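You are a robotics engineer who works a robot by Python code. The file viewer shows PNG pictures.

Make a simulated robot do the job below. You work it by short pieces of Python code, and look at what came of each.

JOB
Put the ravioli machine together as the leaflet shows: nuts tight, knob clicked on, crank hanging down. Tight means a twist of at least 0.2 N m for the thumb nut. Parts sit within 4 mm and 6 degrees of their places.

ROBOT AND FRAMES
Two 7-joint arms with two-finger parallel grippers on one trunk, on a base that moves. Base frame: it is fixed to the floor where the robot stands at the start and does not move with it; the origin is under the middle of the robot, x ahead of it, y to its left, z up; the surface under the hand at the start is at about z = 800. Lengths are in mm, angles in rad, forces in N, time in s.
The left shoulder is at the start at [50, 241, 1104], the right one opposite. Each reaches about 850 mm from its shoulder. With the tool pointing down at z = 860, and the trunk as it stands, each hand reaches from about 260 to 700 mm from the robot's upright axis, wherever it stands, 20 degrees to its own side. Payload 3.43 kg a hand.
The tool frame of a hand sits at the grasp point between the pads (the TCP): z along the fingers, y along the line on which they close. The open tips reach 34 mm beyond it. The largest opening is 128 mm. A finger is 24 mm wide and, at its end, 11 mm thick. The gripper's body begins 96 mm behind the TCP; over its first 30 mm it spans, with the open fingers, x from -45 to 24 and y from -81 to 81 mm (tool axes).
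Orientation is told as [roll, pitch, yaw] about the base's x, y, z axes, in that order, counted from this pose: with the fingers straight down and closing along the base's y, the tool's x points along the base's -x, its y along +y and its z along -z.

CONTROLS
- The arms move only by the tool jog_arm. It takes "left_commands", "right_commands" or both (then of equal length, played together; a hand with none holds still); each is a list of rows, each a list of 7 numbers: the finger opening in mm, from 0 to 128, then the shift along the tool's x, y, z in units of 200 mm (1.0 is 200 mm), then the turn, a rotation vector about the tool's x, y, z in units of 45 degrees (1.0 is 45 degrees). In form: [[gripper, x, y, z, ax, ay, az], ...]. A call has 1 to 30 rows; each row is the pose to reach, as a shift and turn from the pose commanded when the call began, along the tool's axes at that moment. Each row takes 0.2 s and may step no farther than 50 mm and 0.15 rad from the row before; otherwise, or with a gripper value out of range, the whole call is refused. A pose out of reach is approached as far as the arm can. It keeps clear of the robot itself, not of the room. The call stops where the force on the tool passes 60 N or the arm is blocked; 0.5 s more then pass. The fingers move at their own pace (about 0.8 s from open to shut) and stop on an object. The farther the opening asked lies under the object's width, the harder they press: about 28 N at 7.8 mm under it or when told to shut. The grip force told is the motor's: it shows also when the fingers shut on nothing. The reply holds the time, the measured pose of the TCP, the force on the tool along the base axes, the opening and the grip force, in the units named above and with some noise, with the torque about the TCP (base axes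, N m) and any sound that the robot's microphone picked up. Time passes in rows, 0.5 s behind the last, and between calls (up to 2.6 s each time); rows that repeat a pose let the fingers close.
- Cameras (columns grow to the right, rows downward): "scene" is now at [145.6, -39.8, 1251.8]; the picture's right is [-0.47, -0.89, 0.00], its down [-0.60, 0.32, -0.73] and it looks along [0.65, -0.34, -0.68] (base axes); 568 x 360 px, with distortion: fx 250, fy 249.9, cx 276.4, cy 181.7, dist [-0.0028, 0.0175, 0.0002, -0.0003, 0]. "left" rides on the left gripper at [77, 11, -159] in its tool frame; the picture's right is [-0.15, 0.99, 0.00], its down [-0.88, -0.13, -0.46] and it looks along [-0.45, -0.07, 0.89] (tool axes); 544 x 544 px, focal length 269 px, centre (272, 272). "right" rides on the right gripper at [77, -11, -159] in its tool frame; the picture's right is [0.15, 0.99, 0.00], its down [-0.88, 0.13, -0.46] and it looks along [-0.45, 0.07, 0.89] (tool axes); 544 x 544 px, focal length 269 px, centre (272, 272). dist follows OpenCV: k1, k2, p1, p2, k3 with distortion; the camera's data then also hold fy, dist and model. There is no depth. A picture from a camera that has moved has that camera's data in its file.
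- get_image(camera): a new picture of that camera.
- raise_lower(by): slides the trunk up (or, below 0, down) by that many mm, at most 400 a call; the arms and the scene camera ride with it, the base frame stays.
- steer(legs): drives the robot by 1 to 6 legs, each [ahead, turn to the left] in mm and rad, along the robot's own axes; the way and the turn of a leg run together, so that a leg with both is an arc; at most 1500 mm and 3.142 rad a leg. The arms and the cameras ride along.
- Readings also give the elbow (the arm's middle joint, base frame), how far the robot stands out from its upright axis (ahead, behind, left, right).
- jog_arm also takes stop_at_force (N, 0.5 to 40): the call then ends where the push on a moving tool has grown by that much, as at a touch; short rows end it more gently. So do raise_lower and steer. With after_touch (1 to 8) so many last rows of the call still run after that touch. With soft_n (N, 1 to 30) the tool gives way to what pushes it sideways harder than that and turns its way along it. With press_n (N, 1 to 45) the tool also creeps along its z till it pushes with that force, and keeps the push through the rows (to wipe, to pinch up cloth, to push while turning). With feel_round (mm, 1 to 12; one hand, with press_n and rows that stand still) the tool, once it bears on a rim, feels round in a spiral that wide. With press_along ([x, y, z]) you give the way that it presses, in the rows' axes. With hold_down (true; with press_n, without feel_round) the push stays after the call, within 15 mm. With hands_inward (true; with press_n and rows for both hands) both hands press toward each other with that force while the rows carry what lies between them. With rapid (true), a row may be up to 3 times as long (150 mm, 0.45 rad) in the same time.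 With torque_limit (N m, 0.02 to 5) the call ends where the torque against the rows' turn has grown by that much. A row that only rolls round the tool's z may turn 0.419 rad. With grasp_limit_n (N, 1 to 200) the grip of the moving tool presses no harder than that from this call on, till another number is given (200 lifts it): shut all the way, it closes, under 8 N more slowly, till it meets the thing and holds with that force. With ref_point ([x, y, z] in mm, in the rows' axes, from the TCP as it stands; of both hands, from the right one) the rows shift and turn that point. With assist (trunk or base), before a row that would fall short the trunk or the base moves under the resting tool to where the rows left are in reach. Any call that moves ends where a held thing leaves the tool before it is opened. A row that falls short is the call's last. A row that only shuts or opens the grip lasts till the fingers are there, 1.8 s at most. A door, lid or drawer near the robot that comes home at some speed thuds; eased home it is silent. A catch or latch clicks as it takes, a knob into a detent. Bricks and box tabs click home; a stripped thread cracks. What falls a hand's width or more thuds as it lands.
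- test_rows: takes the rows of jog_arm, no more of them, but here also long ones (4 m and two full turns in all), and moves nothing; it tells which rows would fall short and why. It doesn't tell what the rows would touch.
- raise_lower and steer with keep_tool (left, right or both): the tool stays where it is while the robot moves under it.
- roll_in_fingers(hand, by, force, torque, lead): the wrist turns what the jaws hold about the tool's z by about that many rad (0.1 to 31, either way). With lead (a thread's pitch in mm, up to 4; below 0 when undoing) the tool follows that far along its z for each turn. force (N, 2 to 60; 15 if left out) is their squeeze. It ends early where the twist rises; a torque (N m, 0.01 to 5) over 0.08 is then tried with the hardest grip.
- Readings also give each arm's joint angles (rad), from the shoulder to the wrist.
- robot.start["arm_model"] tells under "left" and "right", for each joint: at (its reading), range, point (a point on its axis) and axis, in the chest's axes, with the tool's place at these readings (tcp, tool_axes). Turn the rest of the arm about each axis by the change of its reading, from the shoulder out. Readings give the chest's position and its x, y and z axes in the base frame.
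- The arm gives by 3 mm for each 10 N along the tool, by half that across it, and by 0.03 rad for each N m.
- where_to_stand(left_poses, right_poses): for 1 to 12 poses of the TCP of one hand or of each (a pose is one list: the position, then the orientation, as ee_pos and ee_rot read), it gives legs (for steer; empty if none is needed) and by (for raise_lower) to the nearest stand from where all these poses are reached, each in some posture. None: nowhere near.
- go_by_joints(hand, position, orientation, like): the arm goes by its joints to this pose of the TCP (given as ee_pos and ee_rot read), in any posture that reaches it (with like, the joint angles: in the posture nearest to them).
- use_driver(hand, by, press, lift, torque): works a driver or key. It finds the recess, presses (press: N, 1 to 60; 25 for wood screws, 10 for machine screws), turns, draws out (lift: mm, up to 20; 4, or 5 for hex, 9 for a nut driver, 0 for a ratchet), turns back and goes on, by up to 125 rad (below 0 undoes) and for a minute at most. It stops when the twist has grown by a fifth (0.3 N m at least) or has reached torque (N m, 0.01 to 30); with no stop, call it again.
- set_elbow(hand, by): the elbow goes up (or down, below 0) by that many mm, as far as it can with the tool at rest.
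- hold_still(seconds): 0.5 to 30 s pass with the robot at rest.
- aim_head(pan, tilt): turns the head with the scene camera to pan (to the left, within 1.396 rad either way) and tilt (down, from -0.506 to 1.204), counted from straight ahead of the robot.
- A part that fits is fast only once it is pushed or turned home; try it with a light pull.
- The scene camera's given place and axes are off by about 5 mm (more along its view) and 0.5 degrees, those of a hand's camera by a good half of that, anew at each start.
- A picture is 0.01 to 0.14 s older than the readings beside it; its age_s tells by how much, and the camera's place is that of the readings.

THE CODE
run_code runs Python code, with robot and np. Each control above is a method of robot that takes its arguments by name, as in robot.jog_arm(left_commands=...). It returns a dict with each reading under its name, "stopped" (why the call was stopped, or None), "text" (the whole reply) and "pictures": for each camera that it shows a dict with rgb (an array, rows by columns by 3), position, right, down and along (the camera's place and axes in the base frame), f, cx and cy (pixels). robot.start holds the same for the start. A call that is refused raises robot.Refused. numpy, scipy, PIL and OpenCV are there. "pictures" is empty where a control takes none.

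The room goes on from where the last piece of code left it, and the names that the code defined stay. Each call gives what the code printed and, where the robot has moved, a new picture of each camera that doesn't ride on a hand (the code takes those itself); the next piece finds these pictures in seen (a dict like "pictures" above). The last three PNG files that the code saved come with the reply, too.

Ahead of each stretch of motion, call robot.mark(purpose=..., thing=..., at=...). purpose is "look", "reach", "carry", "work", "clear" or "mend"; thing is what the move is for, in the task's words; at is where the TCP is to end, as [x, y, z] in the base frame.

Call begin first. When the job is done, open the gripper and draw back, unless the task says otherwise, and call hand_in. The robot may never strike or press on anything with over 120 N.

Request:
begin()

```text
The code runs in /workdir/runs/start0.
time: 0.0
left_ee_pos: [439.5, 31.3, 1078.0]
left_ee_rot: [-0.001, 0.001, 0.002]
left_contact_force: [-0.6, -0.4, -0.6]
left_wrist_torque: [-0.01, 0.03, -0.01]
left_width: 128.0
left_grasp_force: 0.0
left_joint angles: [1.986, 0.25, -1.459, 1.417, -1.194, 1.833, -1.901]
left_elbow: [329.1, 298.4, 1229.7]
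right_ee_pos: [363.1, -355.8, 1172.2]
right_ee_rot: [0.001, -0.001, 0.0]
right_contact_force: [-0.1, -0.4, 0.8]
right_wrist_torque: [0.03, -0.02, 0.01]
right_width: 127.9
right_grasp_force: 0.0
right_joint angles: [-0.182, 2.274, 0.663, 1.611, -0.824, 1.869, -2.677]
right_elbow: [99.6, -469.6, 1306.7]
trunk travel left (down, up): [-275.0, 126.0]
robot x, y, heading: [0.7, 2.7, -0.002]
stands out: [484.0, 280.0, 360.0, 542.0]
chest position: [-1.0, 0.0, 1103.3]
chest axes: [[1.0, 0.0, 0.0], [0.0, 1.0, 0.0], [0.0, 0.0, 1.0]]
head pan, tilt: [-0.483, 0.752]
at 0 s; pictures: scene
```

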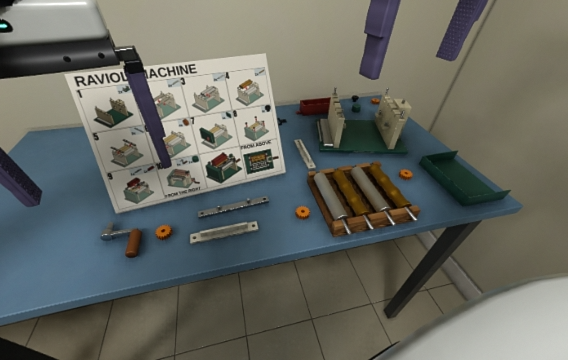

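```python
from PIL import Image
import os, json
print(os.getcwd())
print({k:(v if k not in('pictures','text') else None) for k,v in robot.start.items()})
def save(p,name,s=1):
    im=Image.fromarray(p['rgb'])
    if s!=1: im=im.resize((int(im.width*s),int(im.height*s)),Image.LANCZOS)
    im.save(name)
P={}
for c in ['scene','left','right']:
    r=robot.get_image(camera=c)
    p=r['pictures'][c]; P[c]=p
    print({k:v for k,v in p.items() if k!='rgb'})
    save(p,c+'0.png',3 if c=='scene' else 2)
```

```text
/workdir/runs/start0
{'stopped': None, 'text': None, 'time': 0.0, 'left_ee_pos': [439.5, 31.3, 1078.0], 'left_ee_rot': [-0.001, 0.001, 0.002], 'left_contact_force': [-0.6, -0.4, -0.6], 'left_wrist_torque': [-0.01, 0.03, -0.01], 'left_width': 128.0, 'left_grasp_force': 0.0, 'left_joint angles': [1.986, 0.25, -1.459, 1.417, -1.194, 1.833, -1.901], 'left_elbow': [329.1, 298.4, 1229.7], 'right_ee_pos': [363.1, -355.8, 1172.2], 'right_ee_rot': [0.001, -0.001, 0.0], 'right_contact_force': [-0.1, -0.4, 0.8], 'right_wrist_torque': [0.03, -0.02, 0.01], 'right_width': 127.9, 'right_grasp_force': 0.0, 'right_joint angles': [-0.182, 2.274, 0.663, 1.611, -0.824, 1.869, -2.677], 'right_elbow': [99.6, -469.6, 1306.7], 'trunk travel left (down, up)': [-275.0, 126.0], 'robot x, y, heading': [0.7, 2.7, -0.002], 'stands out': [484.0, 280.0, 360.0, 542.0], 'chest position': [-1.0, 0.0, 1103.3], 'chest axes': [[1.0, 0.0, 0.0], [0.0, 1.0, 0.0], [0.0, 0.0, 1.0]], 'head pan, tilt': [-0.483, 0.752], 'pictures': None, 'arm_model': {'left': {'at': [1.98671, 0.24923, -1.45892, 1.41633, -1.19328, 1.83277, -1.90066], 'range': [[-1.15192, 2.96706], [-0.40143, 2.56563], [-2.56563, 2.56563], [0.03491, 2.51327], [-2.86234, 2.86234], [-2.00713, 2.00713], [-3.00197, 3.00197]], 'point': [[50.0, 176.8, 0.0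], [50.0, 241.2, 0.0], [132.4, 264.1, 36.4], [328.4, 298.3, 125.4], [375.4, 218.5, 157.4], [439.3, 32.1, 210.2], [439.3, 32.1, 155.2]], 'axis': [[0.0, -1.0, 0.0], [-0.4041, 0.0, 0.9147], [-0.8865, -0.2466, -0.3916], [0.4267, -0.1082, -0.8979], [-0.3133, 0.9137, -0.259], [0.9459, 0.3244, 0.0], [0.0, 0.0001, 1.0]], 'slides': [False, False, False, False, False, False, False], 'tcp': [439.3, 32.1, -25.8], 'tool_axes': [[-1.0, -0.0005, 0.0], [-0.0005, 1.0, -0.0001], [0.0, -0.0001, -1.0]]}, 'right': {'at': [-0.18169, 2.27486, 0.6634, 1.61042, -0.82345, 1.86925, -2.67664], 'range': [[-1.15192, 2.96706], [-0.40143, 2.56563], [-2.56563, 2.56563], [0.03491, 2.51327], [-2.86234, 2.86234], [-2.00713, 2.00713], [-3.00197, 3.00197]], 'point': [[50.0, -176.7, 0.0], [50.0, -241.1, 0.0], [60.9, -312.0, 59.2], [103.4, -469.5, 203.8], [188.5, -443.2, 244.9], [362.8, -355.8, 304.9], [362.7, -355.8, 249.9]], 'axis': [[0.0, -1.0, 0.0], [-0.9835, 0.0, 0.1807], [0.1169, -0.7622, 0.6367], [-0.4972, 0.51, 0.7019], [0.8544, 0.4285, 0.2939], [-0.4486, 0.8937, 0.0012], [-0.0006, 0.001, -1.0]], 'slides': [False, False, False, False, False, False, False], 'tcp': [362.6, -355.6, 68.9], 'tool_axes': [[-1.0, -0.0002, 0.0006], [-0.0002, 1.0, 0.001], [-0.0006, 0.001, -1.0]]}}}
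{'position': array([ 145.6,  -39.8, 1251.8]), 'right': array([-0.4655, -0.885 ,  0.    ]), 'down': array([-0.6046,  0.318 , -0.7303]), 'along': array([ 0.6464, -0.34  , -0.6831]), 'f': 250.0, 'cx': 276.4, 'cy': 181.7, 'fy': 249.9, 'dist': array([-0.0028,  0.0175,  0.0002, -0.0003,  0.    ]), 'model': 'radial', 'age_s': 0.045}
{'position': array([ 362.1,   41. , 1236.6]), 'right': array([1.461e-01, 9.893e-01, 3.000e-04]), 'down': array([ 0.8807, -0.1302,  0.4556]), 'along': array([ 0.4507, -0.0664, -0.8902]), 'f': 268.6, 'cx': 272.0, 'cy': 272.0, 'age_s': 0.015}
{'position': array([ 286.3, -365.8, 1331. ]), 'right': array([-1.459e-01,  9.893e-01,  4.000e-04]), 'down': array([0.8813, 0.1297, 0.4545]), 'along': array([ 0.4496,  0.0666, -0.8907]), 'f': 268.6, 'cx': 272.0, 'cy': 272.0, 'age_s': 0.032}
at 0 s; pictures: scene0.png, left0.png, right0.png
```

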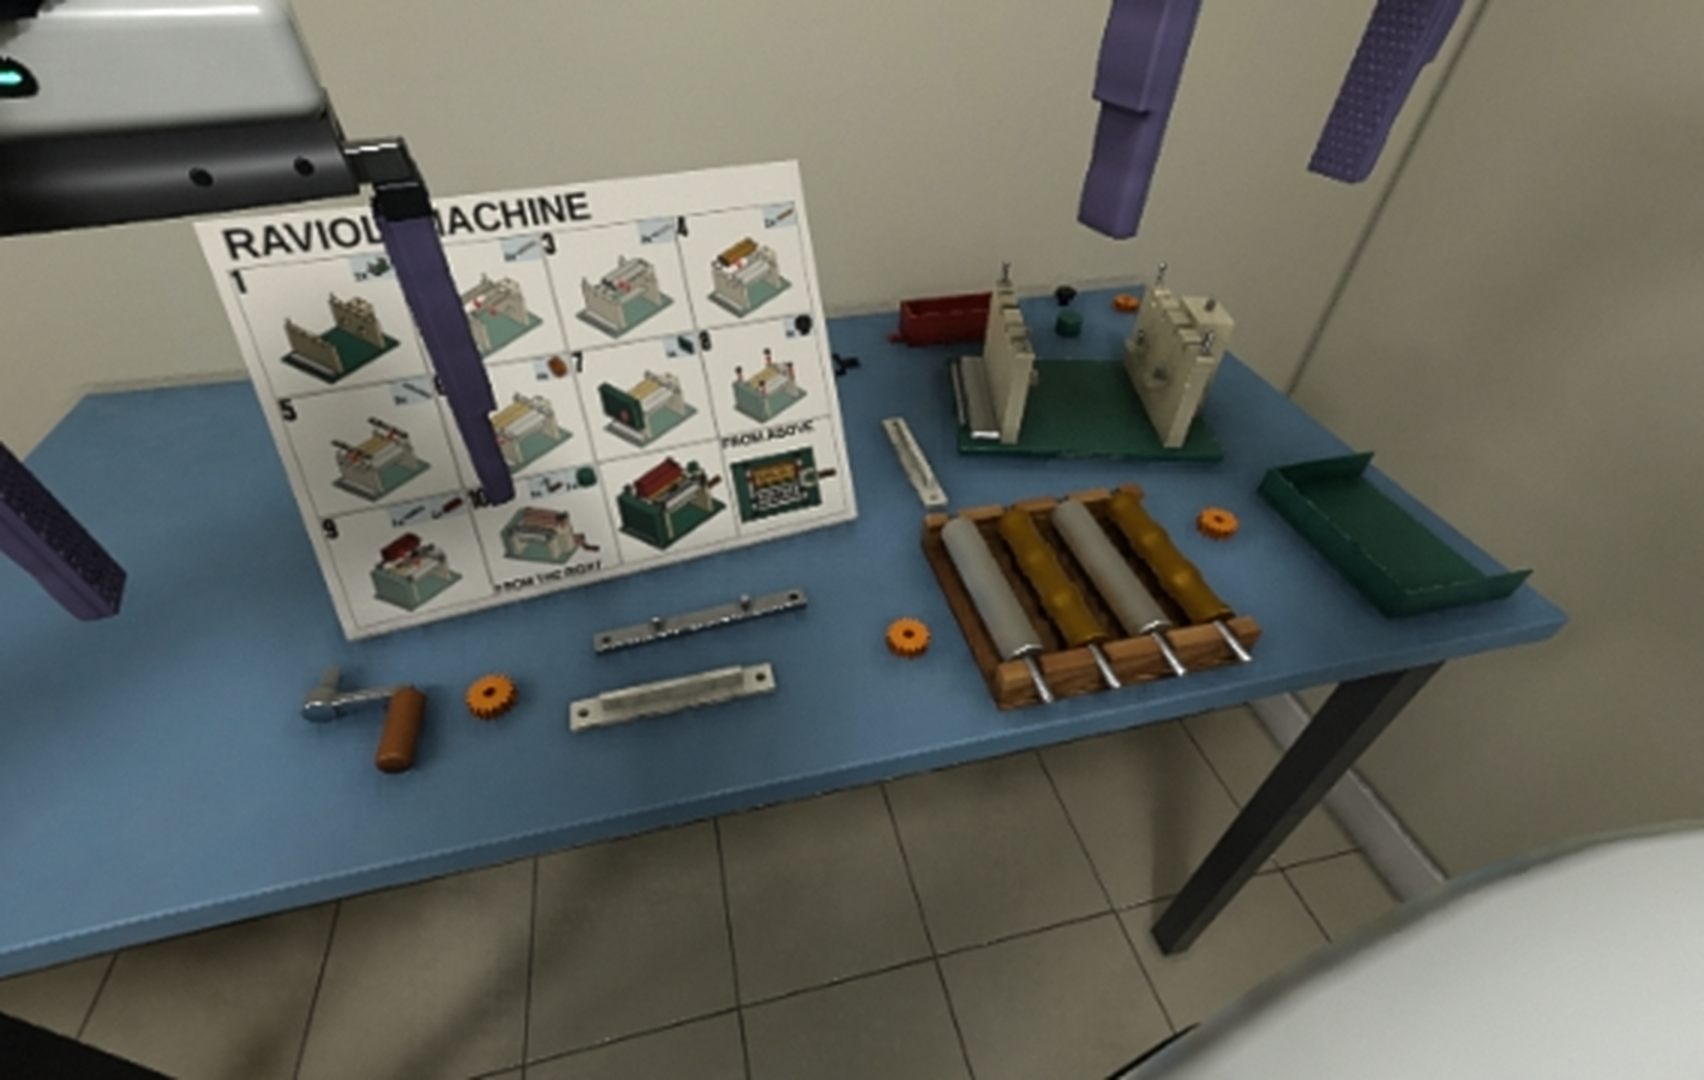

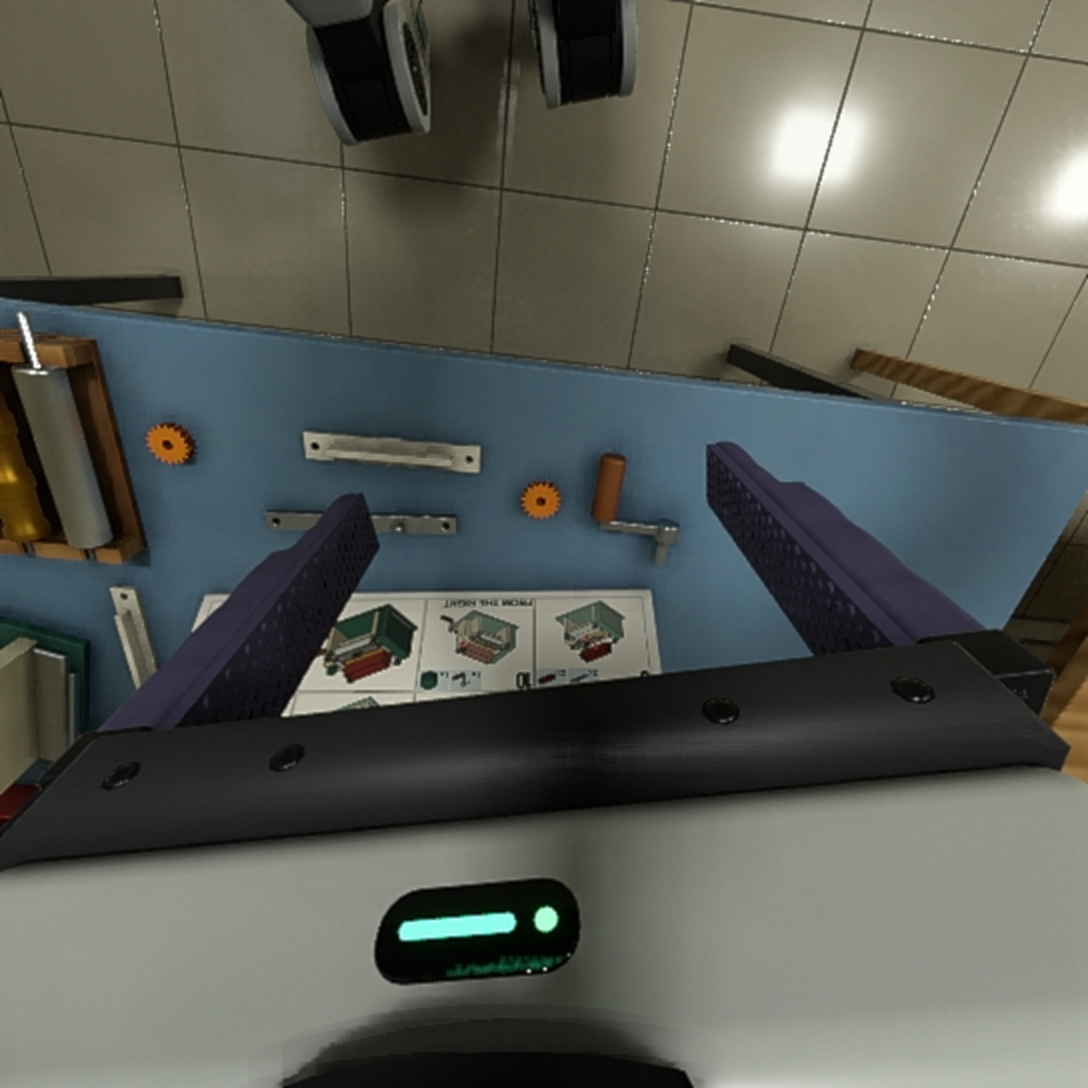

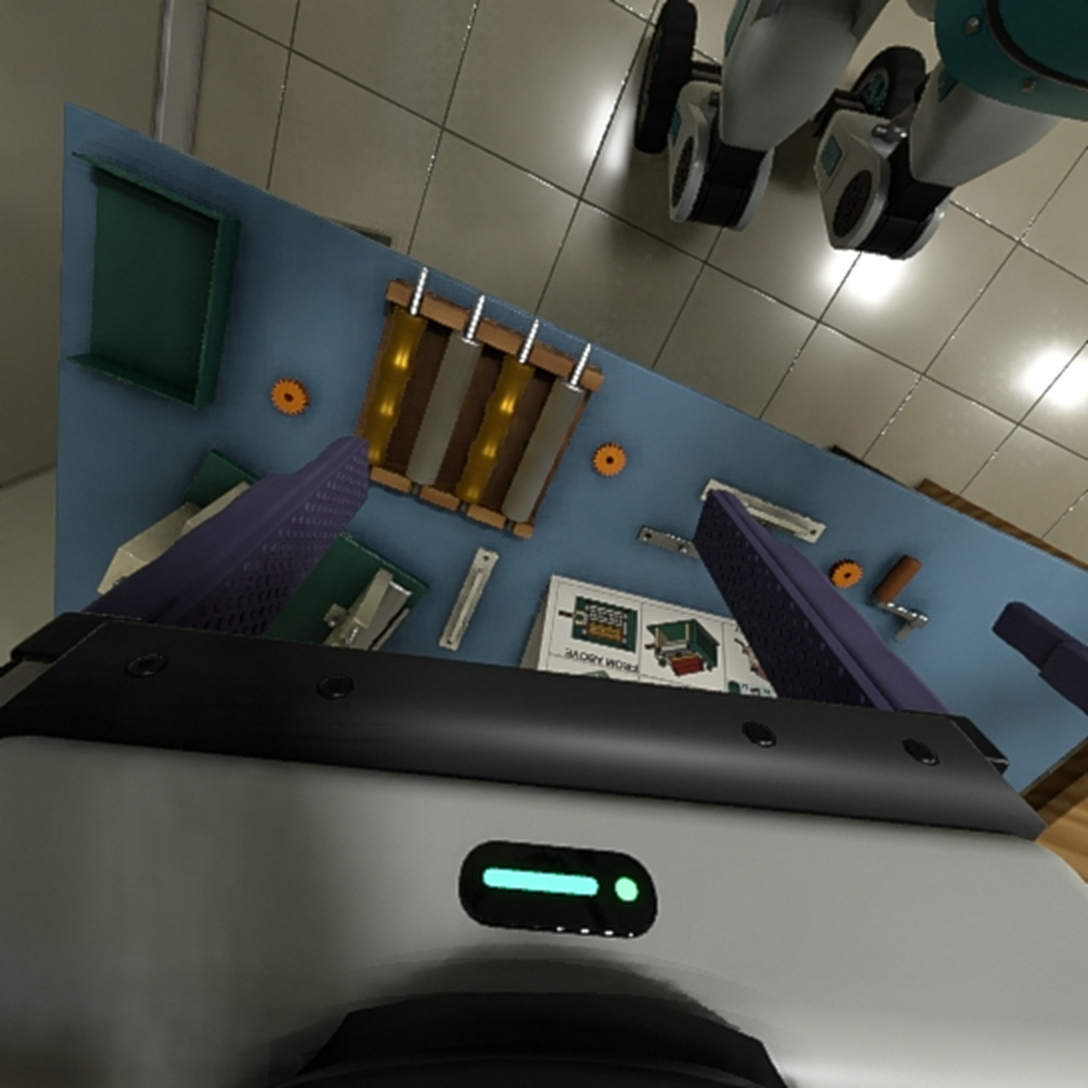

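```python
import cv2, time
from scipy.spatial.transform import Rotation as Rot, Slerp
np.set_printoptions(precision=2,suppress=True,linewidth=160)
R0=np.array([[-1,0,0],[0,1,0],[0,0,-1.]])
def rpy2R(r): return Rot.from_euler('xyz',r).as_matrix()@R0
def R2rpy(R): return Rot.from_matrix(R@R0.T).as_euler('xyz')
def ray(p,u,v):
    x=(u-p['cx'])/p['f']; y=(v-p['cy'])/p.get('fy',p['f'])
    if 'dist' in p:
        K=np.array([[p['f'],0,p['cx']],[0,p['fy'],p['cy']],[0,0,1]])
        x,y=cv2.undistortPoints(np.array([[[u,v]]],float),K,np.array(p['dist']))[0,0]
    d=x*np.array(p['right'])+y*np.array(p['down'])+np.array(p['along'])
    return np.array(p['position'],float),d/np.linalg.norm(d)
def onz(p,u,v,z):
    o,d=ray(p,u,v); return o+d*(z-o[2])/d[2]
def proj(p,X):
    X=np.atleast_2d(np.array(X,float))-p['position']
    x=X@p['right']/(X@p['along']); y=X@p['down']/(X@p['along'])
    if 'dist' in p:
        k1,k2,p1,p2,k3=p['dist']; r2=x*x+y*y; f=1+k1*r2+k2*r2*r2+k3*r2**3
        x,y=x*f+2*p1*x*y+p2*(r2+2*x*x), y*f+p1*(r2+2*y*y)+2*p2*x*y
    return np.stack([x*p['f']+p['cx'],y*p.get('fy',p['f'])+p['cy']],1).squeeze()
def tri(obs):
    A=np.zeros((3,3));b=np.zeros(3)
    for p,u,v in obs:
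        o,d=ray(p,u,v); M=np.eye(3)-np.outer(d,d); A+=M;b+=M@o
    X=np.linalg.solve(A,b)
    return X,[np.round(proj(p,X)-[u,v],1) for p,u,v in obs]
def shot(c,n=4):
    ps=[robot.get_image(camera=c)['pictures'][c] for i in range(n)]
    p=dict(ps[-1]); p['rgb']=np.mean([q['rgb'].astype(float) for q in ps],0).round().astype(np.uint8)
    for k in ['position','right','down','along']: p[k]=np.mean([q[k] for q in ps],0)
    return p
def crop(p,name,u0,v0,u1,v1,s=6,grid=True,gamma=1.0,pts=None):
    im=p['rgb'][v0:v1,u0:u1]
    im=(255*(im/255.)**gamma).astype(np.uint8)
    im=cv2.resize(im,None,fx=s,fy=s,interpolation=cv2.INTER_CUBIC).copy()
    if grid:
        st=10 if s>=5 else 20
        for u in range((u0//st+1)*st,u1,st):
            x=int((u-u0+0.5)*s); cv2.line(im,(x,0),(x,8),(255,255,0),1); cv2.putText(im,str(u),(x-12,20),0,0.38,(255,255,0),1)
        for v in range((v0//st+1)*st,v1,st):
            y=int((v-v0+0.5)*s); cv2.line(im,(0,y),(8,y),(255,255,0),1); cv2.putText(im,str(v),(10,y+4),0,0.38,(255,255,0),1)
    if pts is not None:
        for q in np.atleast_2d(pts):
            cv2.drawMarker(im,(int((q[0]-u0+.5)*s),int((q[1]-v0+.5)*s)),(255,0,255),cv2.MARKER_CROSS,9,1)
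    Image.fromarray(im).save(name)
S0=shot('scene',8); L0=shot('left'); Rr0=shot('right')
for n,(u,v) in dict(lBL=(350,638),lBR=(857,517),crank=(400,730),g1=(490,698),g2=(908,640),g3=(1218,525),g4=(1126,304),fFL=(960,455),fFR=(1222,462),knob=(1068,328),nut=(1065,300),nut2=(845,368),tabR=(1567,620),tabL=(0,955),tabBR=(1143,288),tabBL=(88,395)).items():
    print(n,onz(S0,u/3-.33,v/3-.33,800))
print(tri([(S0,490/3,694/3),(L0,270,250),(Rr0,423,287)]))
print(tri([(S0,908/3,634/3),(L0,84.5,222),(Rr0,304.5,229.5)]))
crop(S0,'a.png',60,45,295,220,6,grid=False)
crop(S0,'b.png',270,80,430,180,9)
```

```text
lBL [654.39 114.65 800.  ]
lBR [ 596.34 -304.75  800.  ]
crank [546.55  88.29 800.  ]
g1 [545.22  28.41 800.  ]
g2 [ 450.28 -268.44  800.  ]
g3 [ 433.89 -589.83  800.  ]
g4 [ 810.31 -839.63  800.  ]
fFL [ 631.57 -444.12  800.  ]
fFR [ 499.63 -669.56  800.  ]
knob [ 793.36 -724.6   800.  ]
nut [ 858.11 -775.2   800.  ]
nut2 [ 837.93 -423.76  800.  ]
tabR [ 227.03 -739.58  800.  ]
tabL [494.82 288.4  800.  ]
tabBR [ 836.7  -896.42  800.  ]
tabBL [1170.54  346.11  800.  ]
(array([537.29,  17.52, 809.56]), [array([ 4.2, -0.9]), array([3.3, 0.3]), array([1.6, 0.1])])
(array([ 444.59, -273.16,  811.71]), [array([ 3.1, -0.7]), array([3.5, 0.7]), array([1.5, 0.5])])
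at 0 s; pictures: a.png, b.png
```

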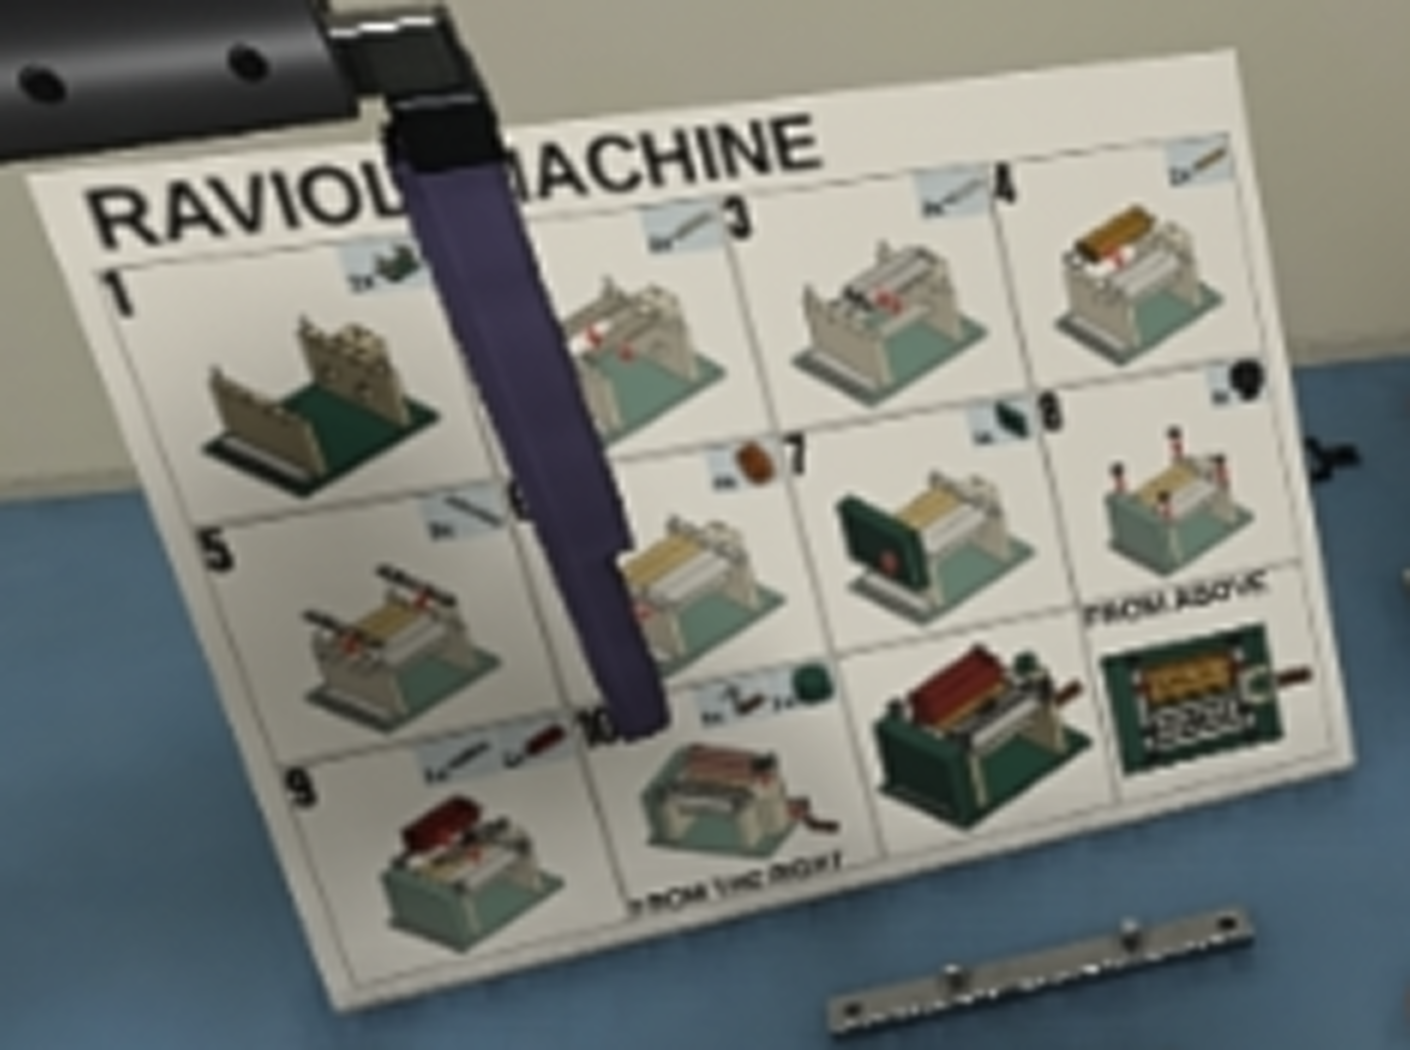

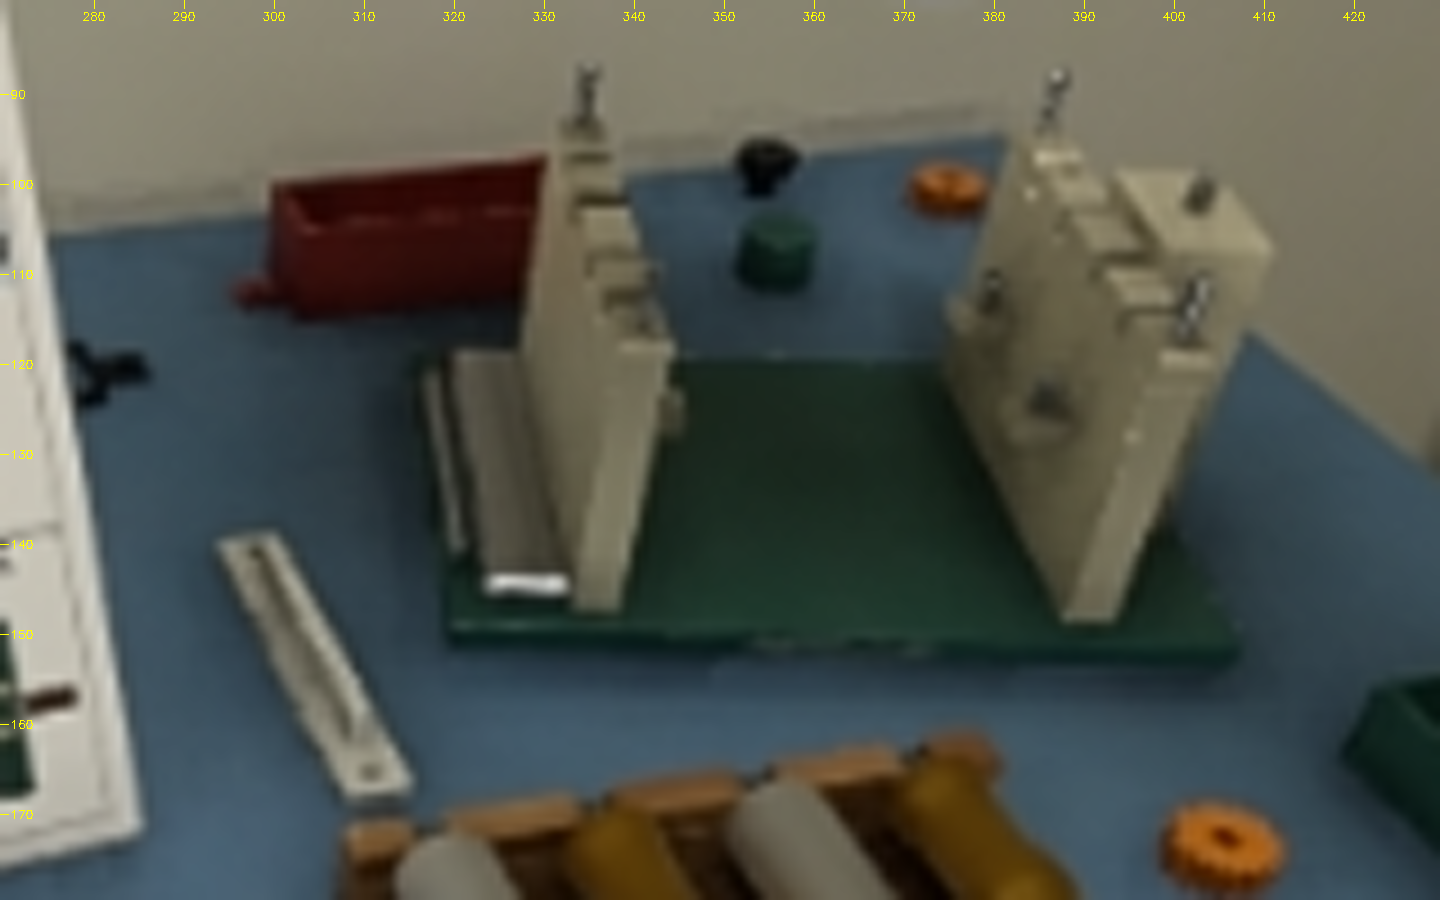

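```python
from scipy.optimize import least_squares
def cp(u0,v0,s,x,y): return (u0+x/s-.5, v0+y/s-.5)
c=[cp(60,45,6,338,1010),cp(60,45,6,1353,765),cp(60,45,6,1235,48),cp(60,45,6,25,175)]
def model(q):
    o=np.array([q[0],q[1],803]); ex=np.array([np.sin(q[2]),-np.cos(q[2]),0]); n=np.array([np.cos(q[2]),np.sin(q[2]),0]); ey=n*np.sin(q[3])+np.array([0,0,1])*np.cos(q[3])
    return np.array([o,o+ex*q[4],o+ex*q[4]+ey*q[5],o+ey*q[5]])
s=least_squares(lambda q:(proj(S0,model(q))-c).ravel(),[654,115,-.14,.3,420,330])
print(s.x,s.fun); LF=model(s.x); print(LF)
print(robot.test_rows(left_commands=[[128,0,0,0.1,0,0,0]]))
```

```text
[649.84 114.65  -0.13   0.51 420.83 301.59] [ 0.06 -0.01  0.09 -0.03 -0.06  0.2  -0.06 -0.13]
[[ 649.84  114.65  803.  ]
 [ 593.71 -302.42  803.  ]
 [ 740.38 -322.16 1065.79]
 [ 796.51   94.91 1065.79]]
{'stopped': None, 'text': 'every row is in reach', 'every row is in reach': '', 'pictures': {}}
at 0 s; pictures: scene
```

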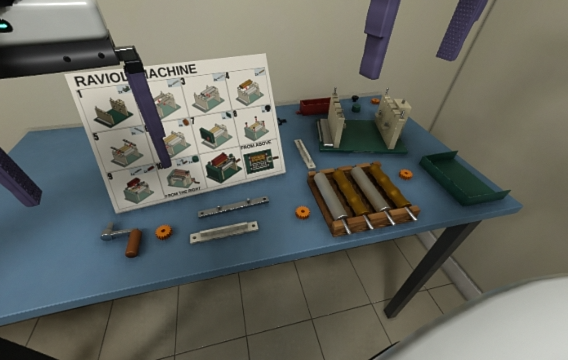

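```python
r=robot.get_image(camera='left'); print([k for k in r]); print(r['text'])
print(tri([(Rr0,718/2,222/2),(L0,385/2,138/2)]), tri([(Rr0,885/2,255/2),(L0,588/2,103/2)]))
```

```text
['stopped', 'text', 'taken', 'pictures']
taken
(array([ 191.79, -128.01,  434.46]), [array([-0.5,  1. ]), array([-0.2, -1.4])]) (array([198.11, 116.97, 452.52]), [array([-0.6,  0.9]), array([ 0.1, -1.5])])
at 0 s; pictures: none, as the robot has not moved
```

```python
ST={k:v for k,v in robot.start.items() if k not in('pictures','text','arm_model')}
GR={'left':128.,'right':128.}
def upd(r,show=None):
    for k,v in r.items():
        if k not in('pictures','text'): ST[k]=v
    if show:
        for h in ([show] if show in('left','right') else ['left','right']):
            print(h[0].upper(),'t',ST['time'],'p',ST[h+'_ee_pos'],'r',ST[h+'_ee_rot'],'F',ST[h+'_contact_force'],'T',ST[h+'_wrist_torque'],'w',ST[h+'_width'],'g',ST[h+'_grasp_force'],'stop:',r.get('stopped'))
        known=('time','left_','right_','trunk travel','robot x','stands out','chest ','head pan')
        for l in r['text'].split('\n'):
            if l.strip() and not l.startswith(known): print('   >',l)
    return r
def pose(h): return np.array(ST[h+'_ee_pos'],float), rpy2R(ST[h+'_ee_rot'])
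def torow(p0,Rc,p,R,g):
    return [float(np.clip(g,0,128))]+list(Rc.T@(p-p0)/200)+list(Rot.from_matrix(Rc.T@R).as_rotvec()/(np.pi/4))
def path(h,wps,v=42,w=0.135,blend=30,start=None,g0=None,nmin=2,n=None,vend=None):
    """wps: list of (p,R,g). returns list of (p,R,g) absolute, eased, corners rounded"""
    p0,Rc=start if start is not None else pose(h)
    K=[(p0,Rc,GR[h] if g0 is None else g0)]
    for q in wps:
        K.append((np.array(q[0],float),K[-1][1] if q[1] is None else q[1],K[-1][2] if len(q)<3 or q[2] is None else q[2]))
    L=[max(np.linalg.norm(b[0]-a[0])/v,Rot.from_matrix(a[1].T@b[1]).magnitude()/w,1e-3) for a,b in zip(K,K[1:])]
    s=np.r_[0,np.cumsum(L)]
    sl=Slerp(s,Rot.from_matrix([k[1] for k in K]))
    PP=np.array([k[0] for k in K])
    def lin(t): return np.array([np.interp(t,s,PP[:,i]) for i in range(3)])
    def pos(t):
        for i in range(1,len(K)-1):
            b=min(blend/v,L[i-1]/2,L[i]/2)
            if abs(t-s[i])<b:
                u=(t-s[i]+b)/(2*b); return (1-u)**2*lin(s[i]-b)+2*u*(1-u)*PP[i]+u*u*lin(s[i]+b)
        return lin(t)
    T=s[-1]
    N=n or max(nmin,int(np.ceil(T+1.6)))
    a=min(0.5,2.0/N) if T/N<1 else 0
    a=min(a,max(1e-6,1-T/N/1.08))
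    def ease(x):
        vm=1/(1-a)
        if x<a: return vm*x*x/(2*a)
        if x>1-a: return 1-vm*(1-x)**2/(2*a)
        return vm*(x-a/2)
    out=[]
    for i in range(1,N+1):
        t=min(T,T*ease(i/N))
        j=min(len(K)-1,int(np.searchsorted(s,t-1e-9)))
        out.append((pos(t),sl(t).as_matrix(),K[max(j,1)][2]))
    return out
def rows_of(h,pl,base=None):
    p0,Rc=base if base is not None else pose(h)
    return [torow(p0,Rc,*q) for q in pl]
def test(h,wps,**k):
    pl=path(h,wps,**k)
    if len(pl)>30: pl=[pl[int(round(i))] for i in np.linspace(0,len(pl)-1,30)]
    r=robot.test_rows(**{h+'_commands':rows_of(h,pl)}); return r['text']
def play(pls,show=True,**kw):
    """pls: dict hand->list of absolute poses"""
    N=max(len(v) for v in pls.values())
    pls={h:v+[v[-1]]*(N-len(v)) for h,v in pls.items()}
    base={h:pose(h) for h in pls}
    nch=int(np.ceil(N/30)); sz=int(np.ceil(N/nch))
    for i in range(0,N,sz):
        a={h+'_commands':rows_of(h,v[i:i+sz],base[h]) for h,v in pls.items()}
        r=robot.jog_arm(**a,**kw)
        for h,v in pls.items(): GR[h]=v[i:i+sz][-1][2]; base[h]=v[i:i+sz][-1][:2]
        last=i+sz>=N or r['stopped']
        upd(r,(list(pls)[0] if len(pls)==1 else 'both') if show and last else None)
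        if r['stopped']: break
    return r
def go(h,wps,v=42,w=0.135,blend=30,hold=0,n=None,show=True,**kw):
    pl=path(h,wps,v=v,w=w,blend=blend,n=n); pl+= [pl[-1]]*hold
    return play({h:pl},show=show,**kw)
def RZ(a): return Rot.from_euler('z',a,degrees=True).as_matrix()
def RY(a): return Rot.from_euler('y',a,degrees=True).as_matrix()
def RX(a): return Rot.from_euler('x',a,degrees=True).as_matrix()
def Rd(yaw,tilt=0,roll=0):
    "tool down, yaw in deg, fingers leaning forward by tilt deg"
    return RZ(yaw)@RY(-tilt)@RX(roll)@R0
CAMT={'left':np.array([77,11,-159.]),'right':np.array([77,-11,-159.])}
ex=(LF[1]-LF[0]);ex/=np.linalg.norm(ex); ey=LF[3]-LF[0]; ey/=np.linalg.norm(ey); en=np.cross(ex,ey); print(en)
def lookpose(a,b,d,tilt):
    R=Rd(-7.6,tilt); c=LF[0]+ex*a+ey*b+en*d
    p=c-R@CAMT['left']; tip=p+R[:,2]*34
    print('tcp',p,'tip clearance',(tip-LF[0])@en,'cam',c)
    return p,R
A1=lookpose(210,185,225,61); A2=lookpose(210,60,225,61)
print(test('left',[A1,A2]))
```

```text
[-0.86  0.12  0.49]
tcp [ 690.9  -113.67 1064.87] tip clearance 32.51428049044071 cam [ 517.51  -79.43 1074.6 ]
tcp [ 630.11 -105.48  955.95] tip clearance 32.514280490440676 cam [456.71 -71.25 965.69]
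every row is in reach
at 0 s; pictures: scene
```

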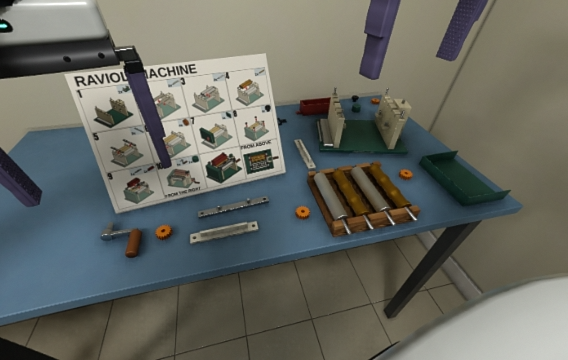

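```python
A1=lookpose(210,190,225,63)
robot.mark(purpose='look',thing='leaflet',at=list(A1[0]))
go('left',[A1])
LA1=shot('left',6)
def leaf(p,name,a0=0,a1=421,b0=0,b1=301,s=4):
    aa,bb=np.meshgrid(np.arange(a0,a1,1/s),np.arange(b1,b0,-1/s))
    X=LF[0]+aa[...,None]*ex+bb[...,None]*ey
    uv=proj(p,X.reshape(-1,3)).reshape(*aa.shape,2).astype(np.float32)
    im=cv2.remap(p['rgb'],uv[...,0],uv[...,1],cv2.INTER_LANCZOS4)
    Image.fromarray(im).save(name)
save(LA1,'a.png',2); leaf(LA1,'b.png',b0=80)
```

```text
tcp [ 693.56 -114.02 1075.38] tip clearance 35.36426955118857 cam [ 519.94  -79.76 1078.96]
L t 2.5 p [694.9, -114.1, 1074.4] r [0.013, -1.102, -0.145] F [-0.7, -0.1, -0.1] T [0.01, 0.01, 0.01] w 128.0 g 0.0 stop: None
   > left joints allow a turn about the tool's z of: [1.222, -5.061]
at 2 s; pictures: scene, a.png, b.png
```

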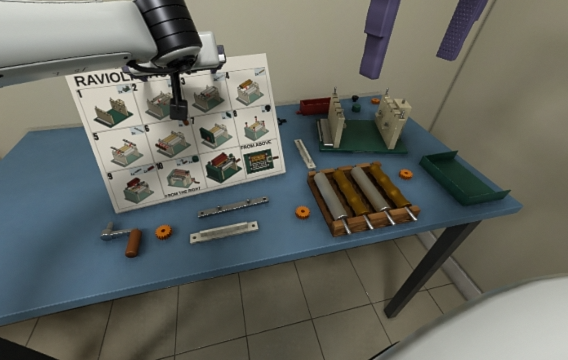

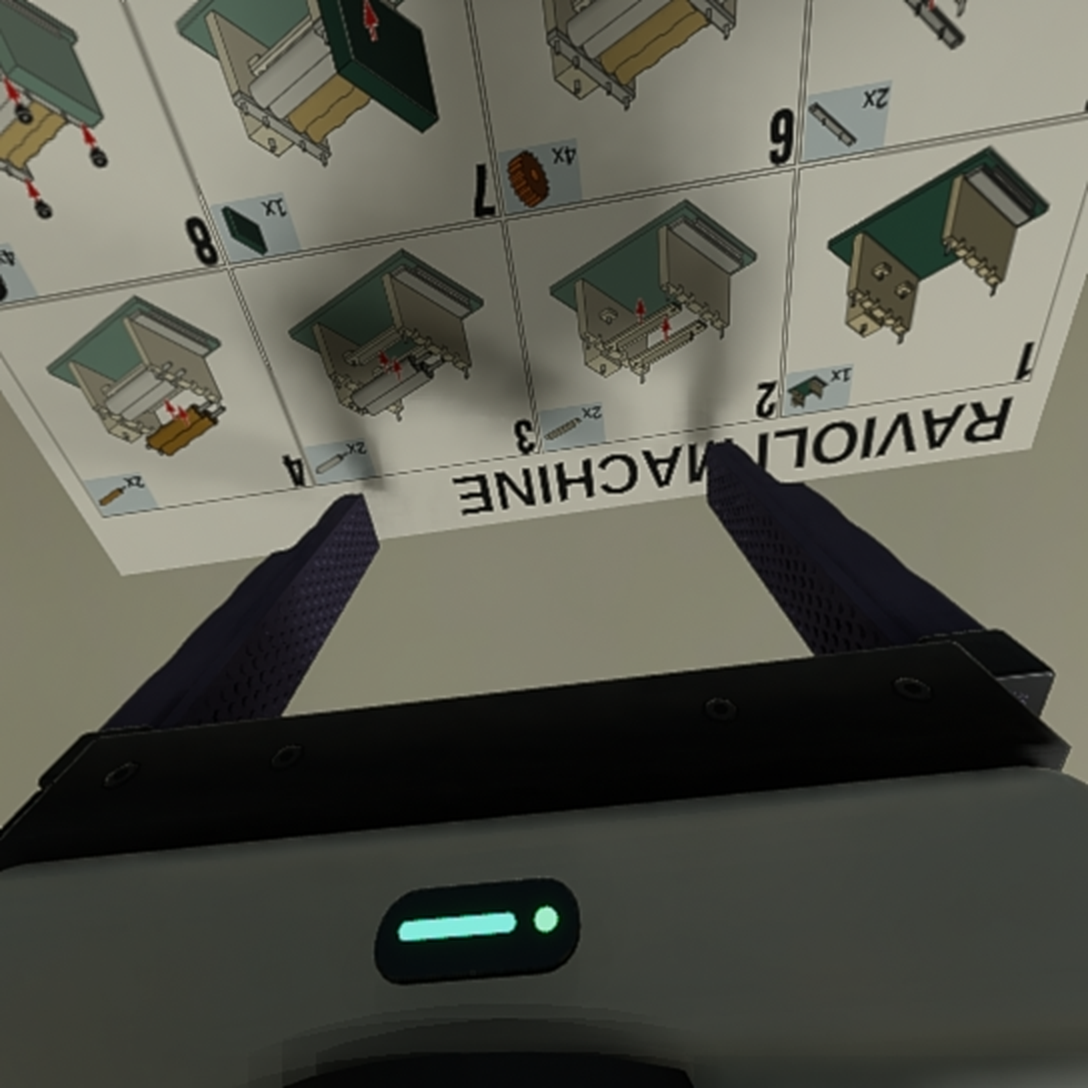

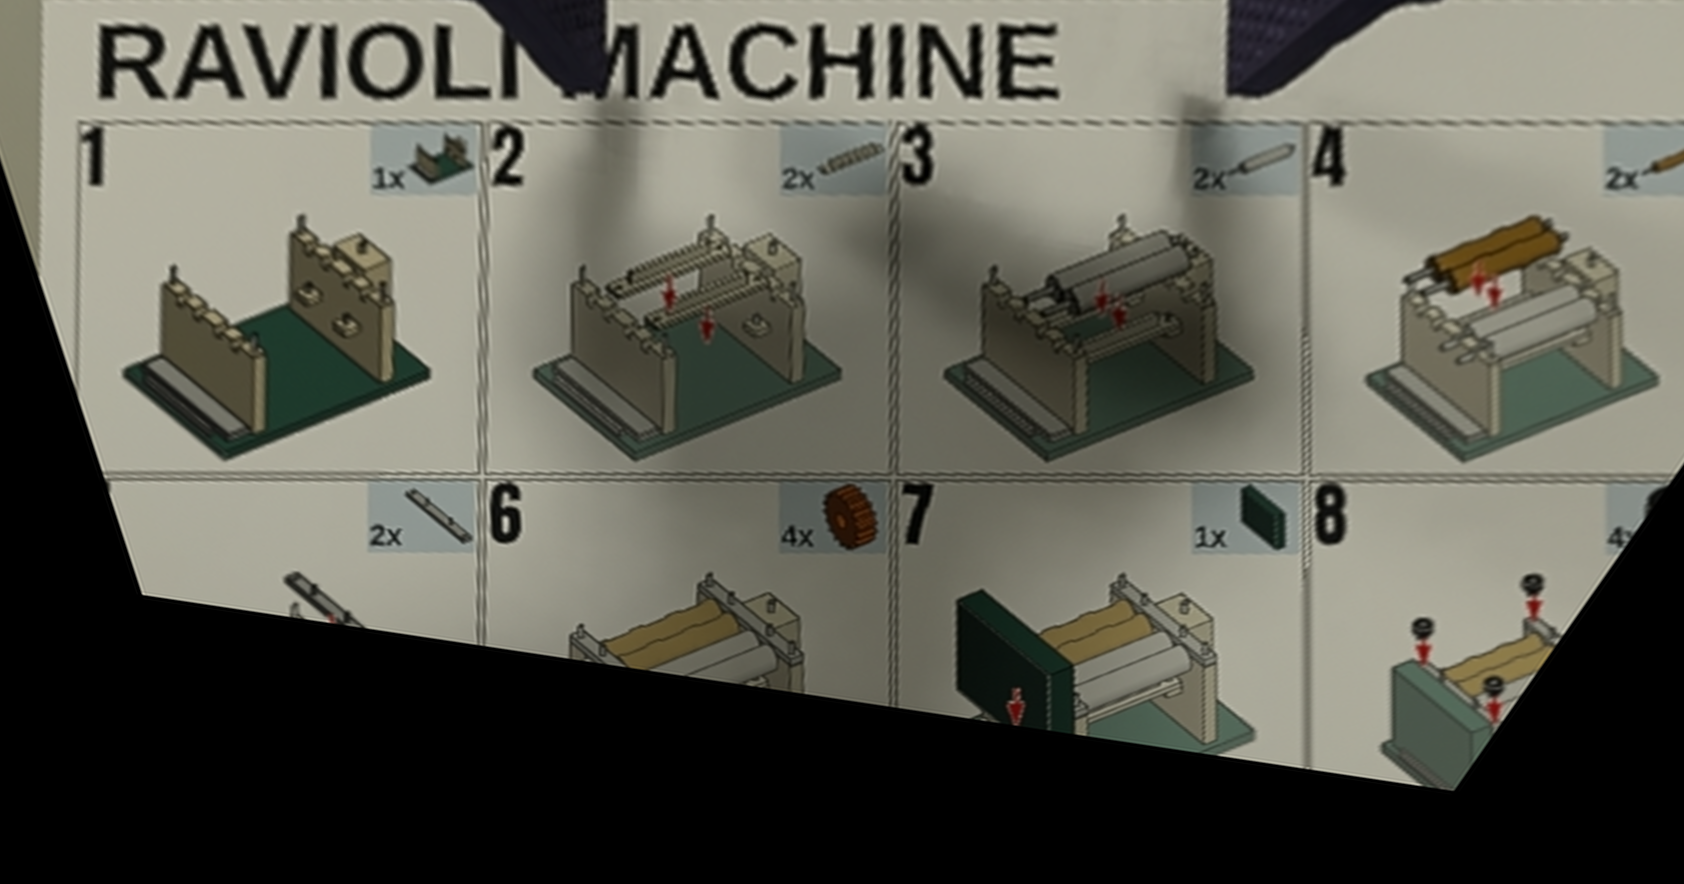

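```python
leaf(LA1,'c.png',10,230,175,275,7)
A2=lookpose(215,60,225,63)
robot.mark(purpose='look',thing='leaflet',at=list(A2[0]))
go('left',[A2])
LA2=shot('left',6)
leaf(LA2,'a.png',0,240,0,185,6);leaf(LA2,'b.png',200,430,0,185,6)
```

```text
tcp [ 629.67 -110.47  962.11] tip clearance 35.36426955118861 cam [456.05 -76.21 965.69]
L t 4.0 p [626.9, -109.2, 963.1] r [-0.005, -1.102, -0.129] F [-0.2, 0.7, 0.2] T [0.03, -0.01, 0.02] w 128.0 g 0.0 stop: None
   > left joints allow a turn about the tool's z of: [1.571, -4.712]
at 4 s; pictures: scene, c.png, a.png, b.png
```

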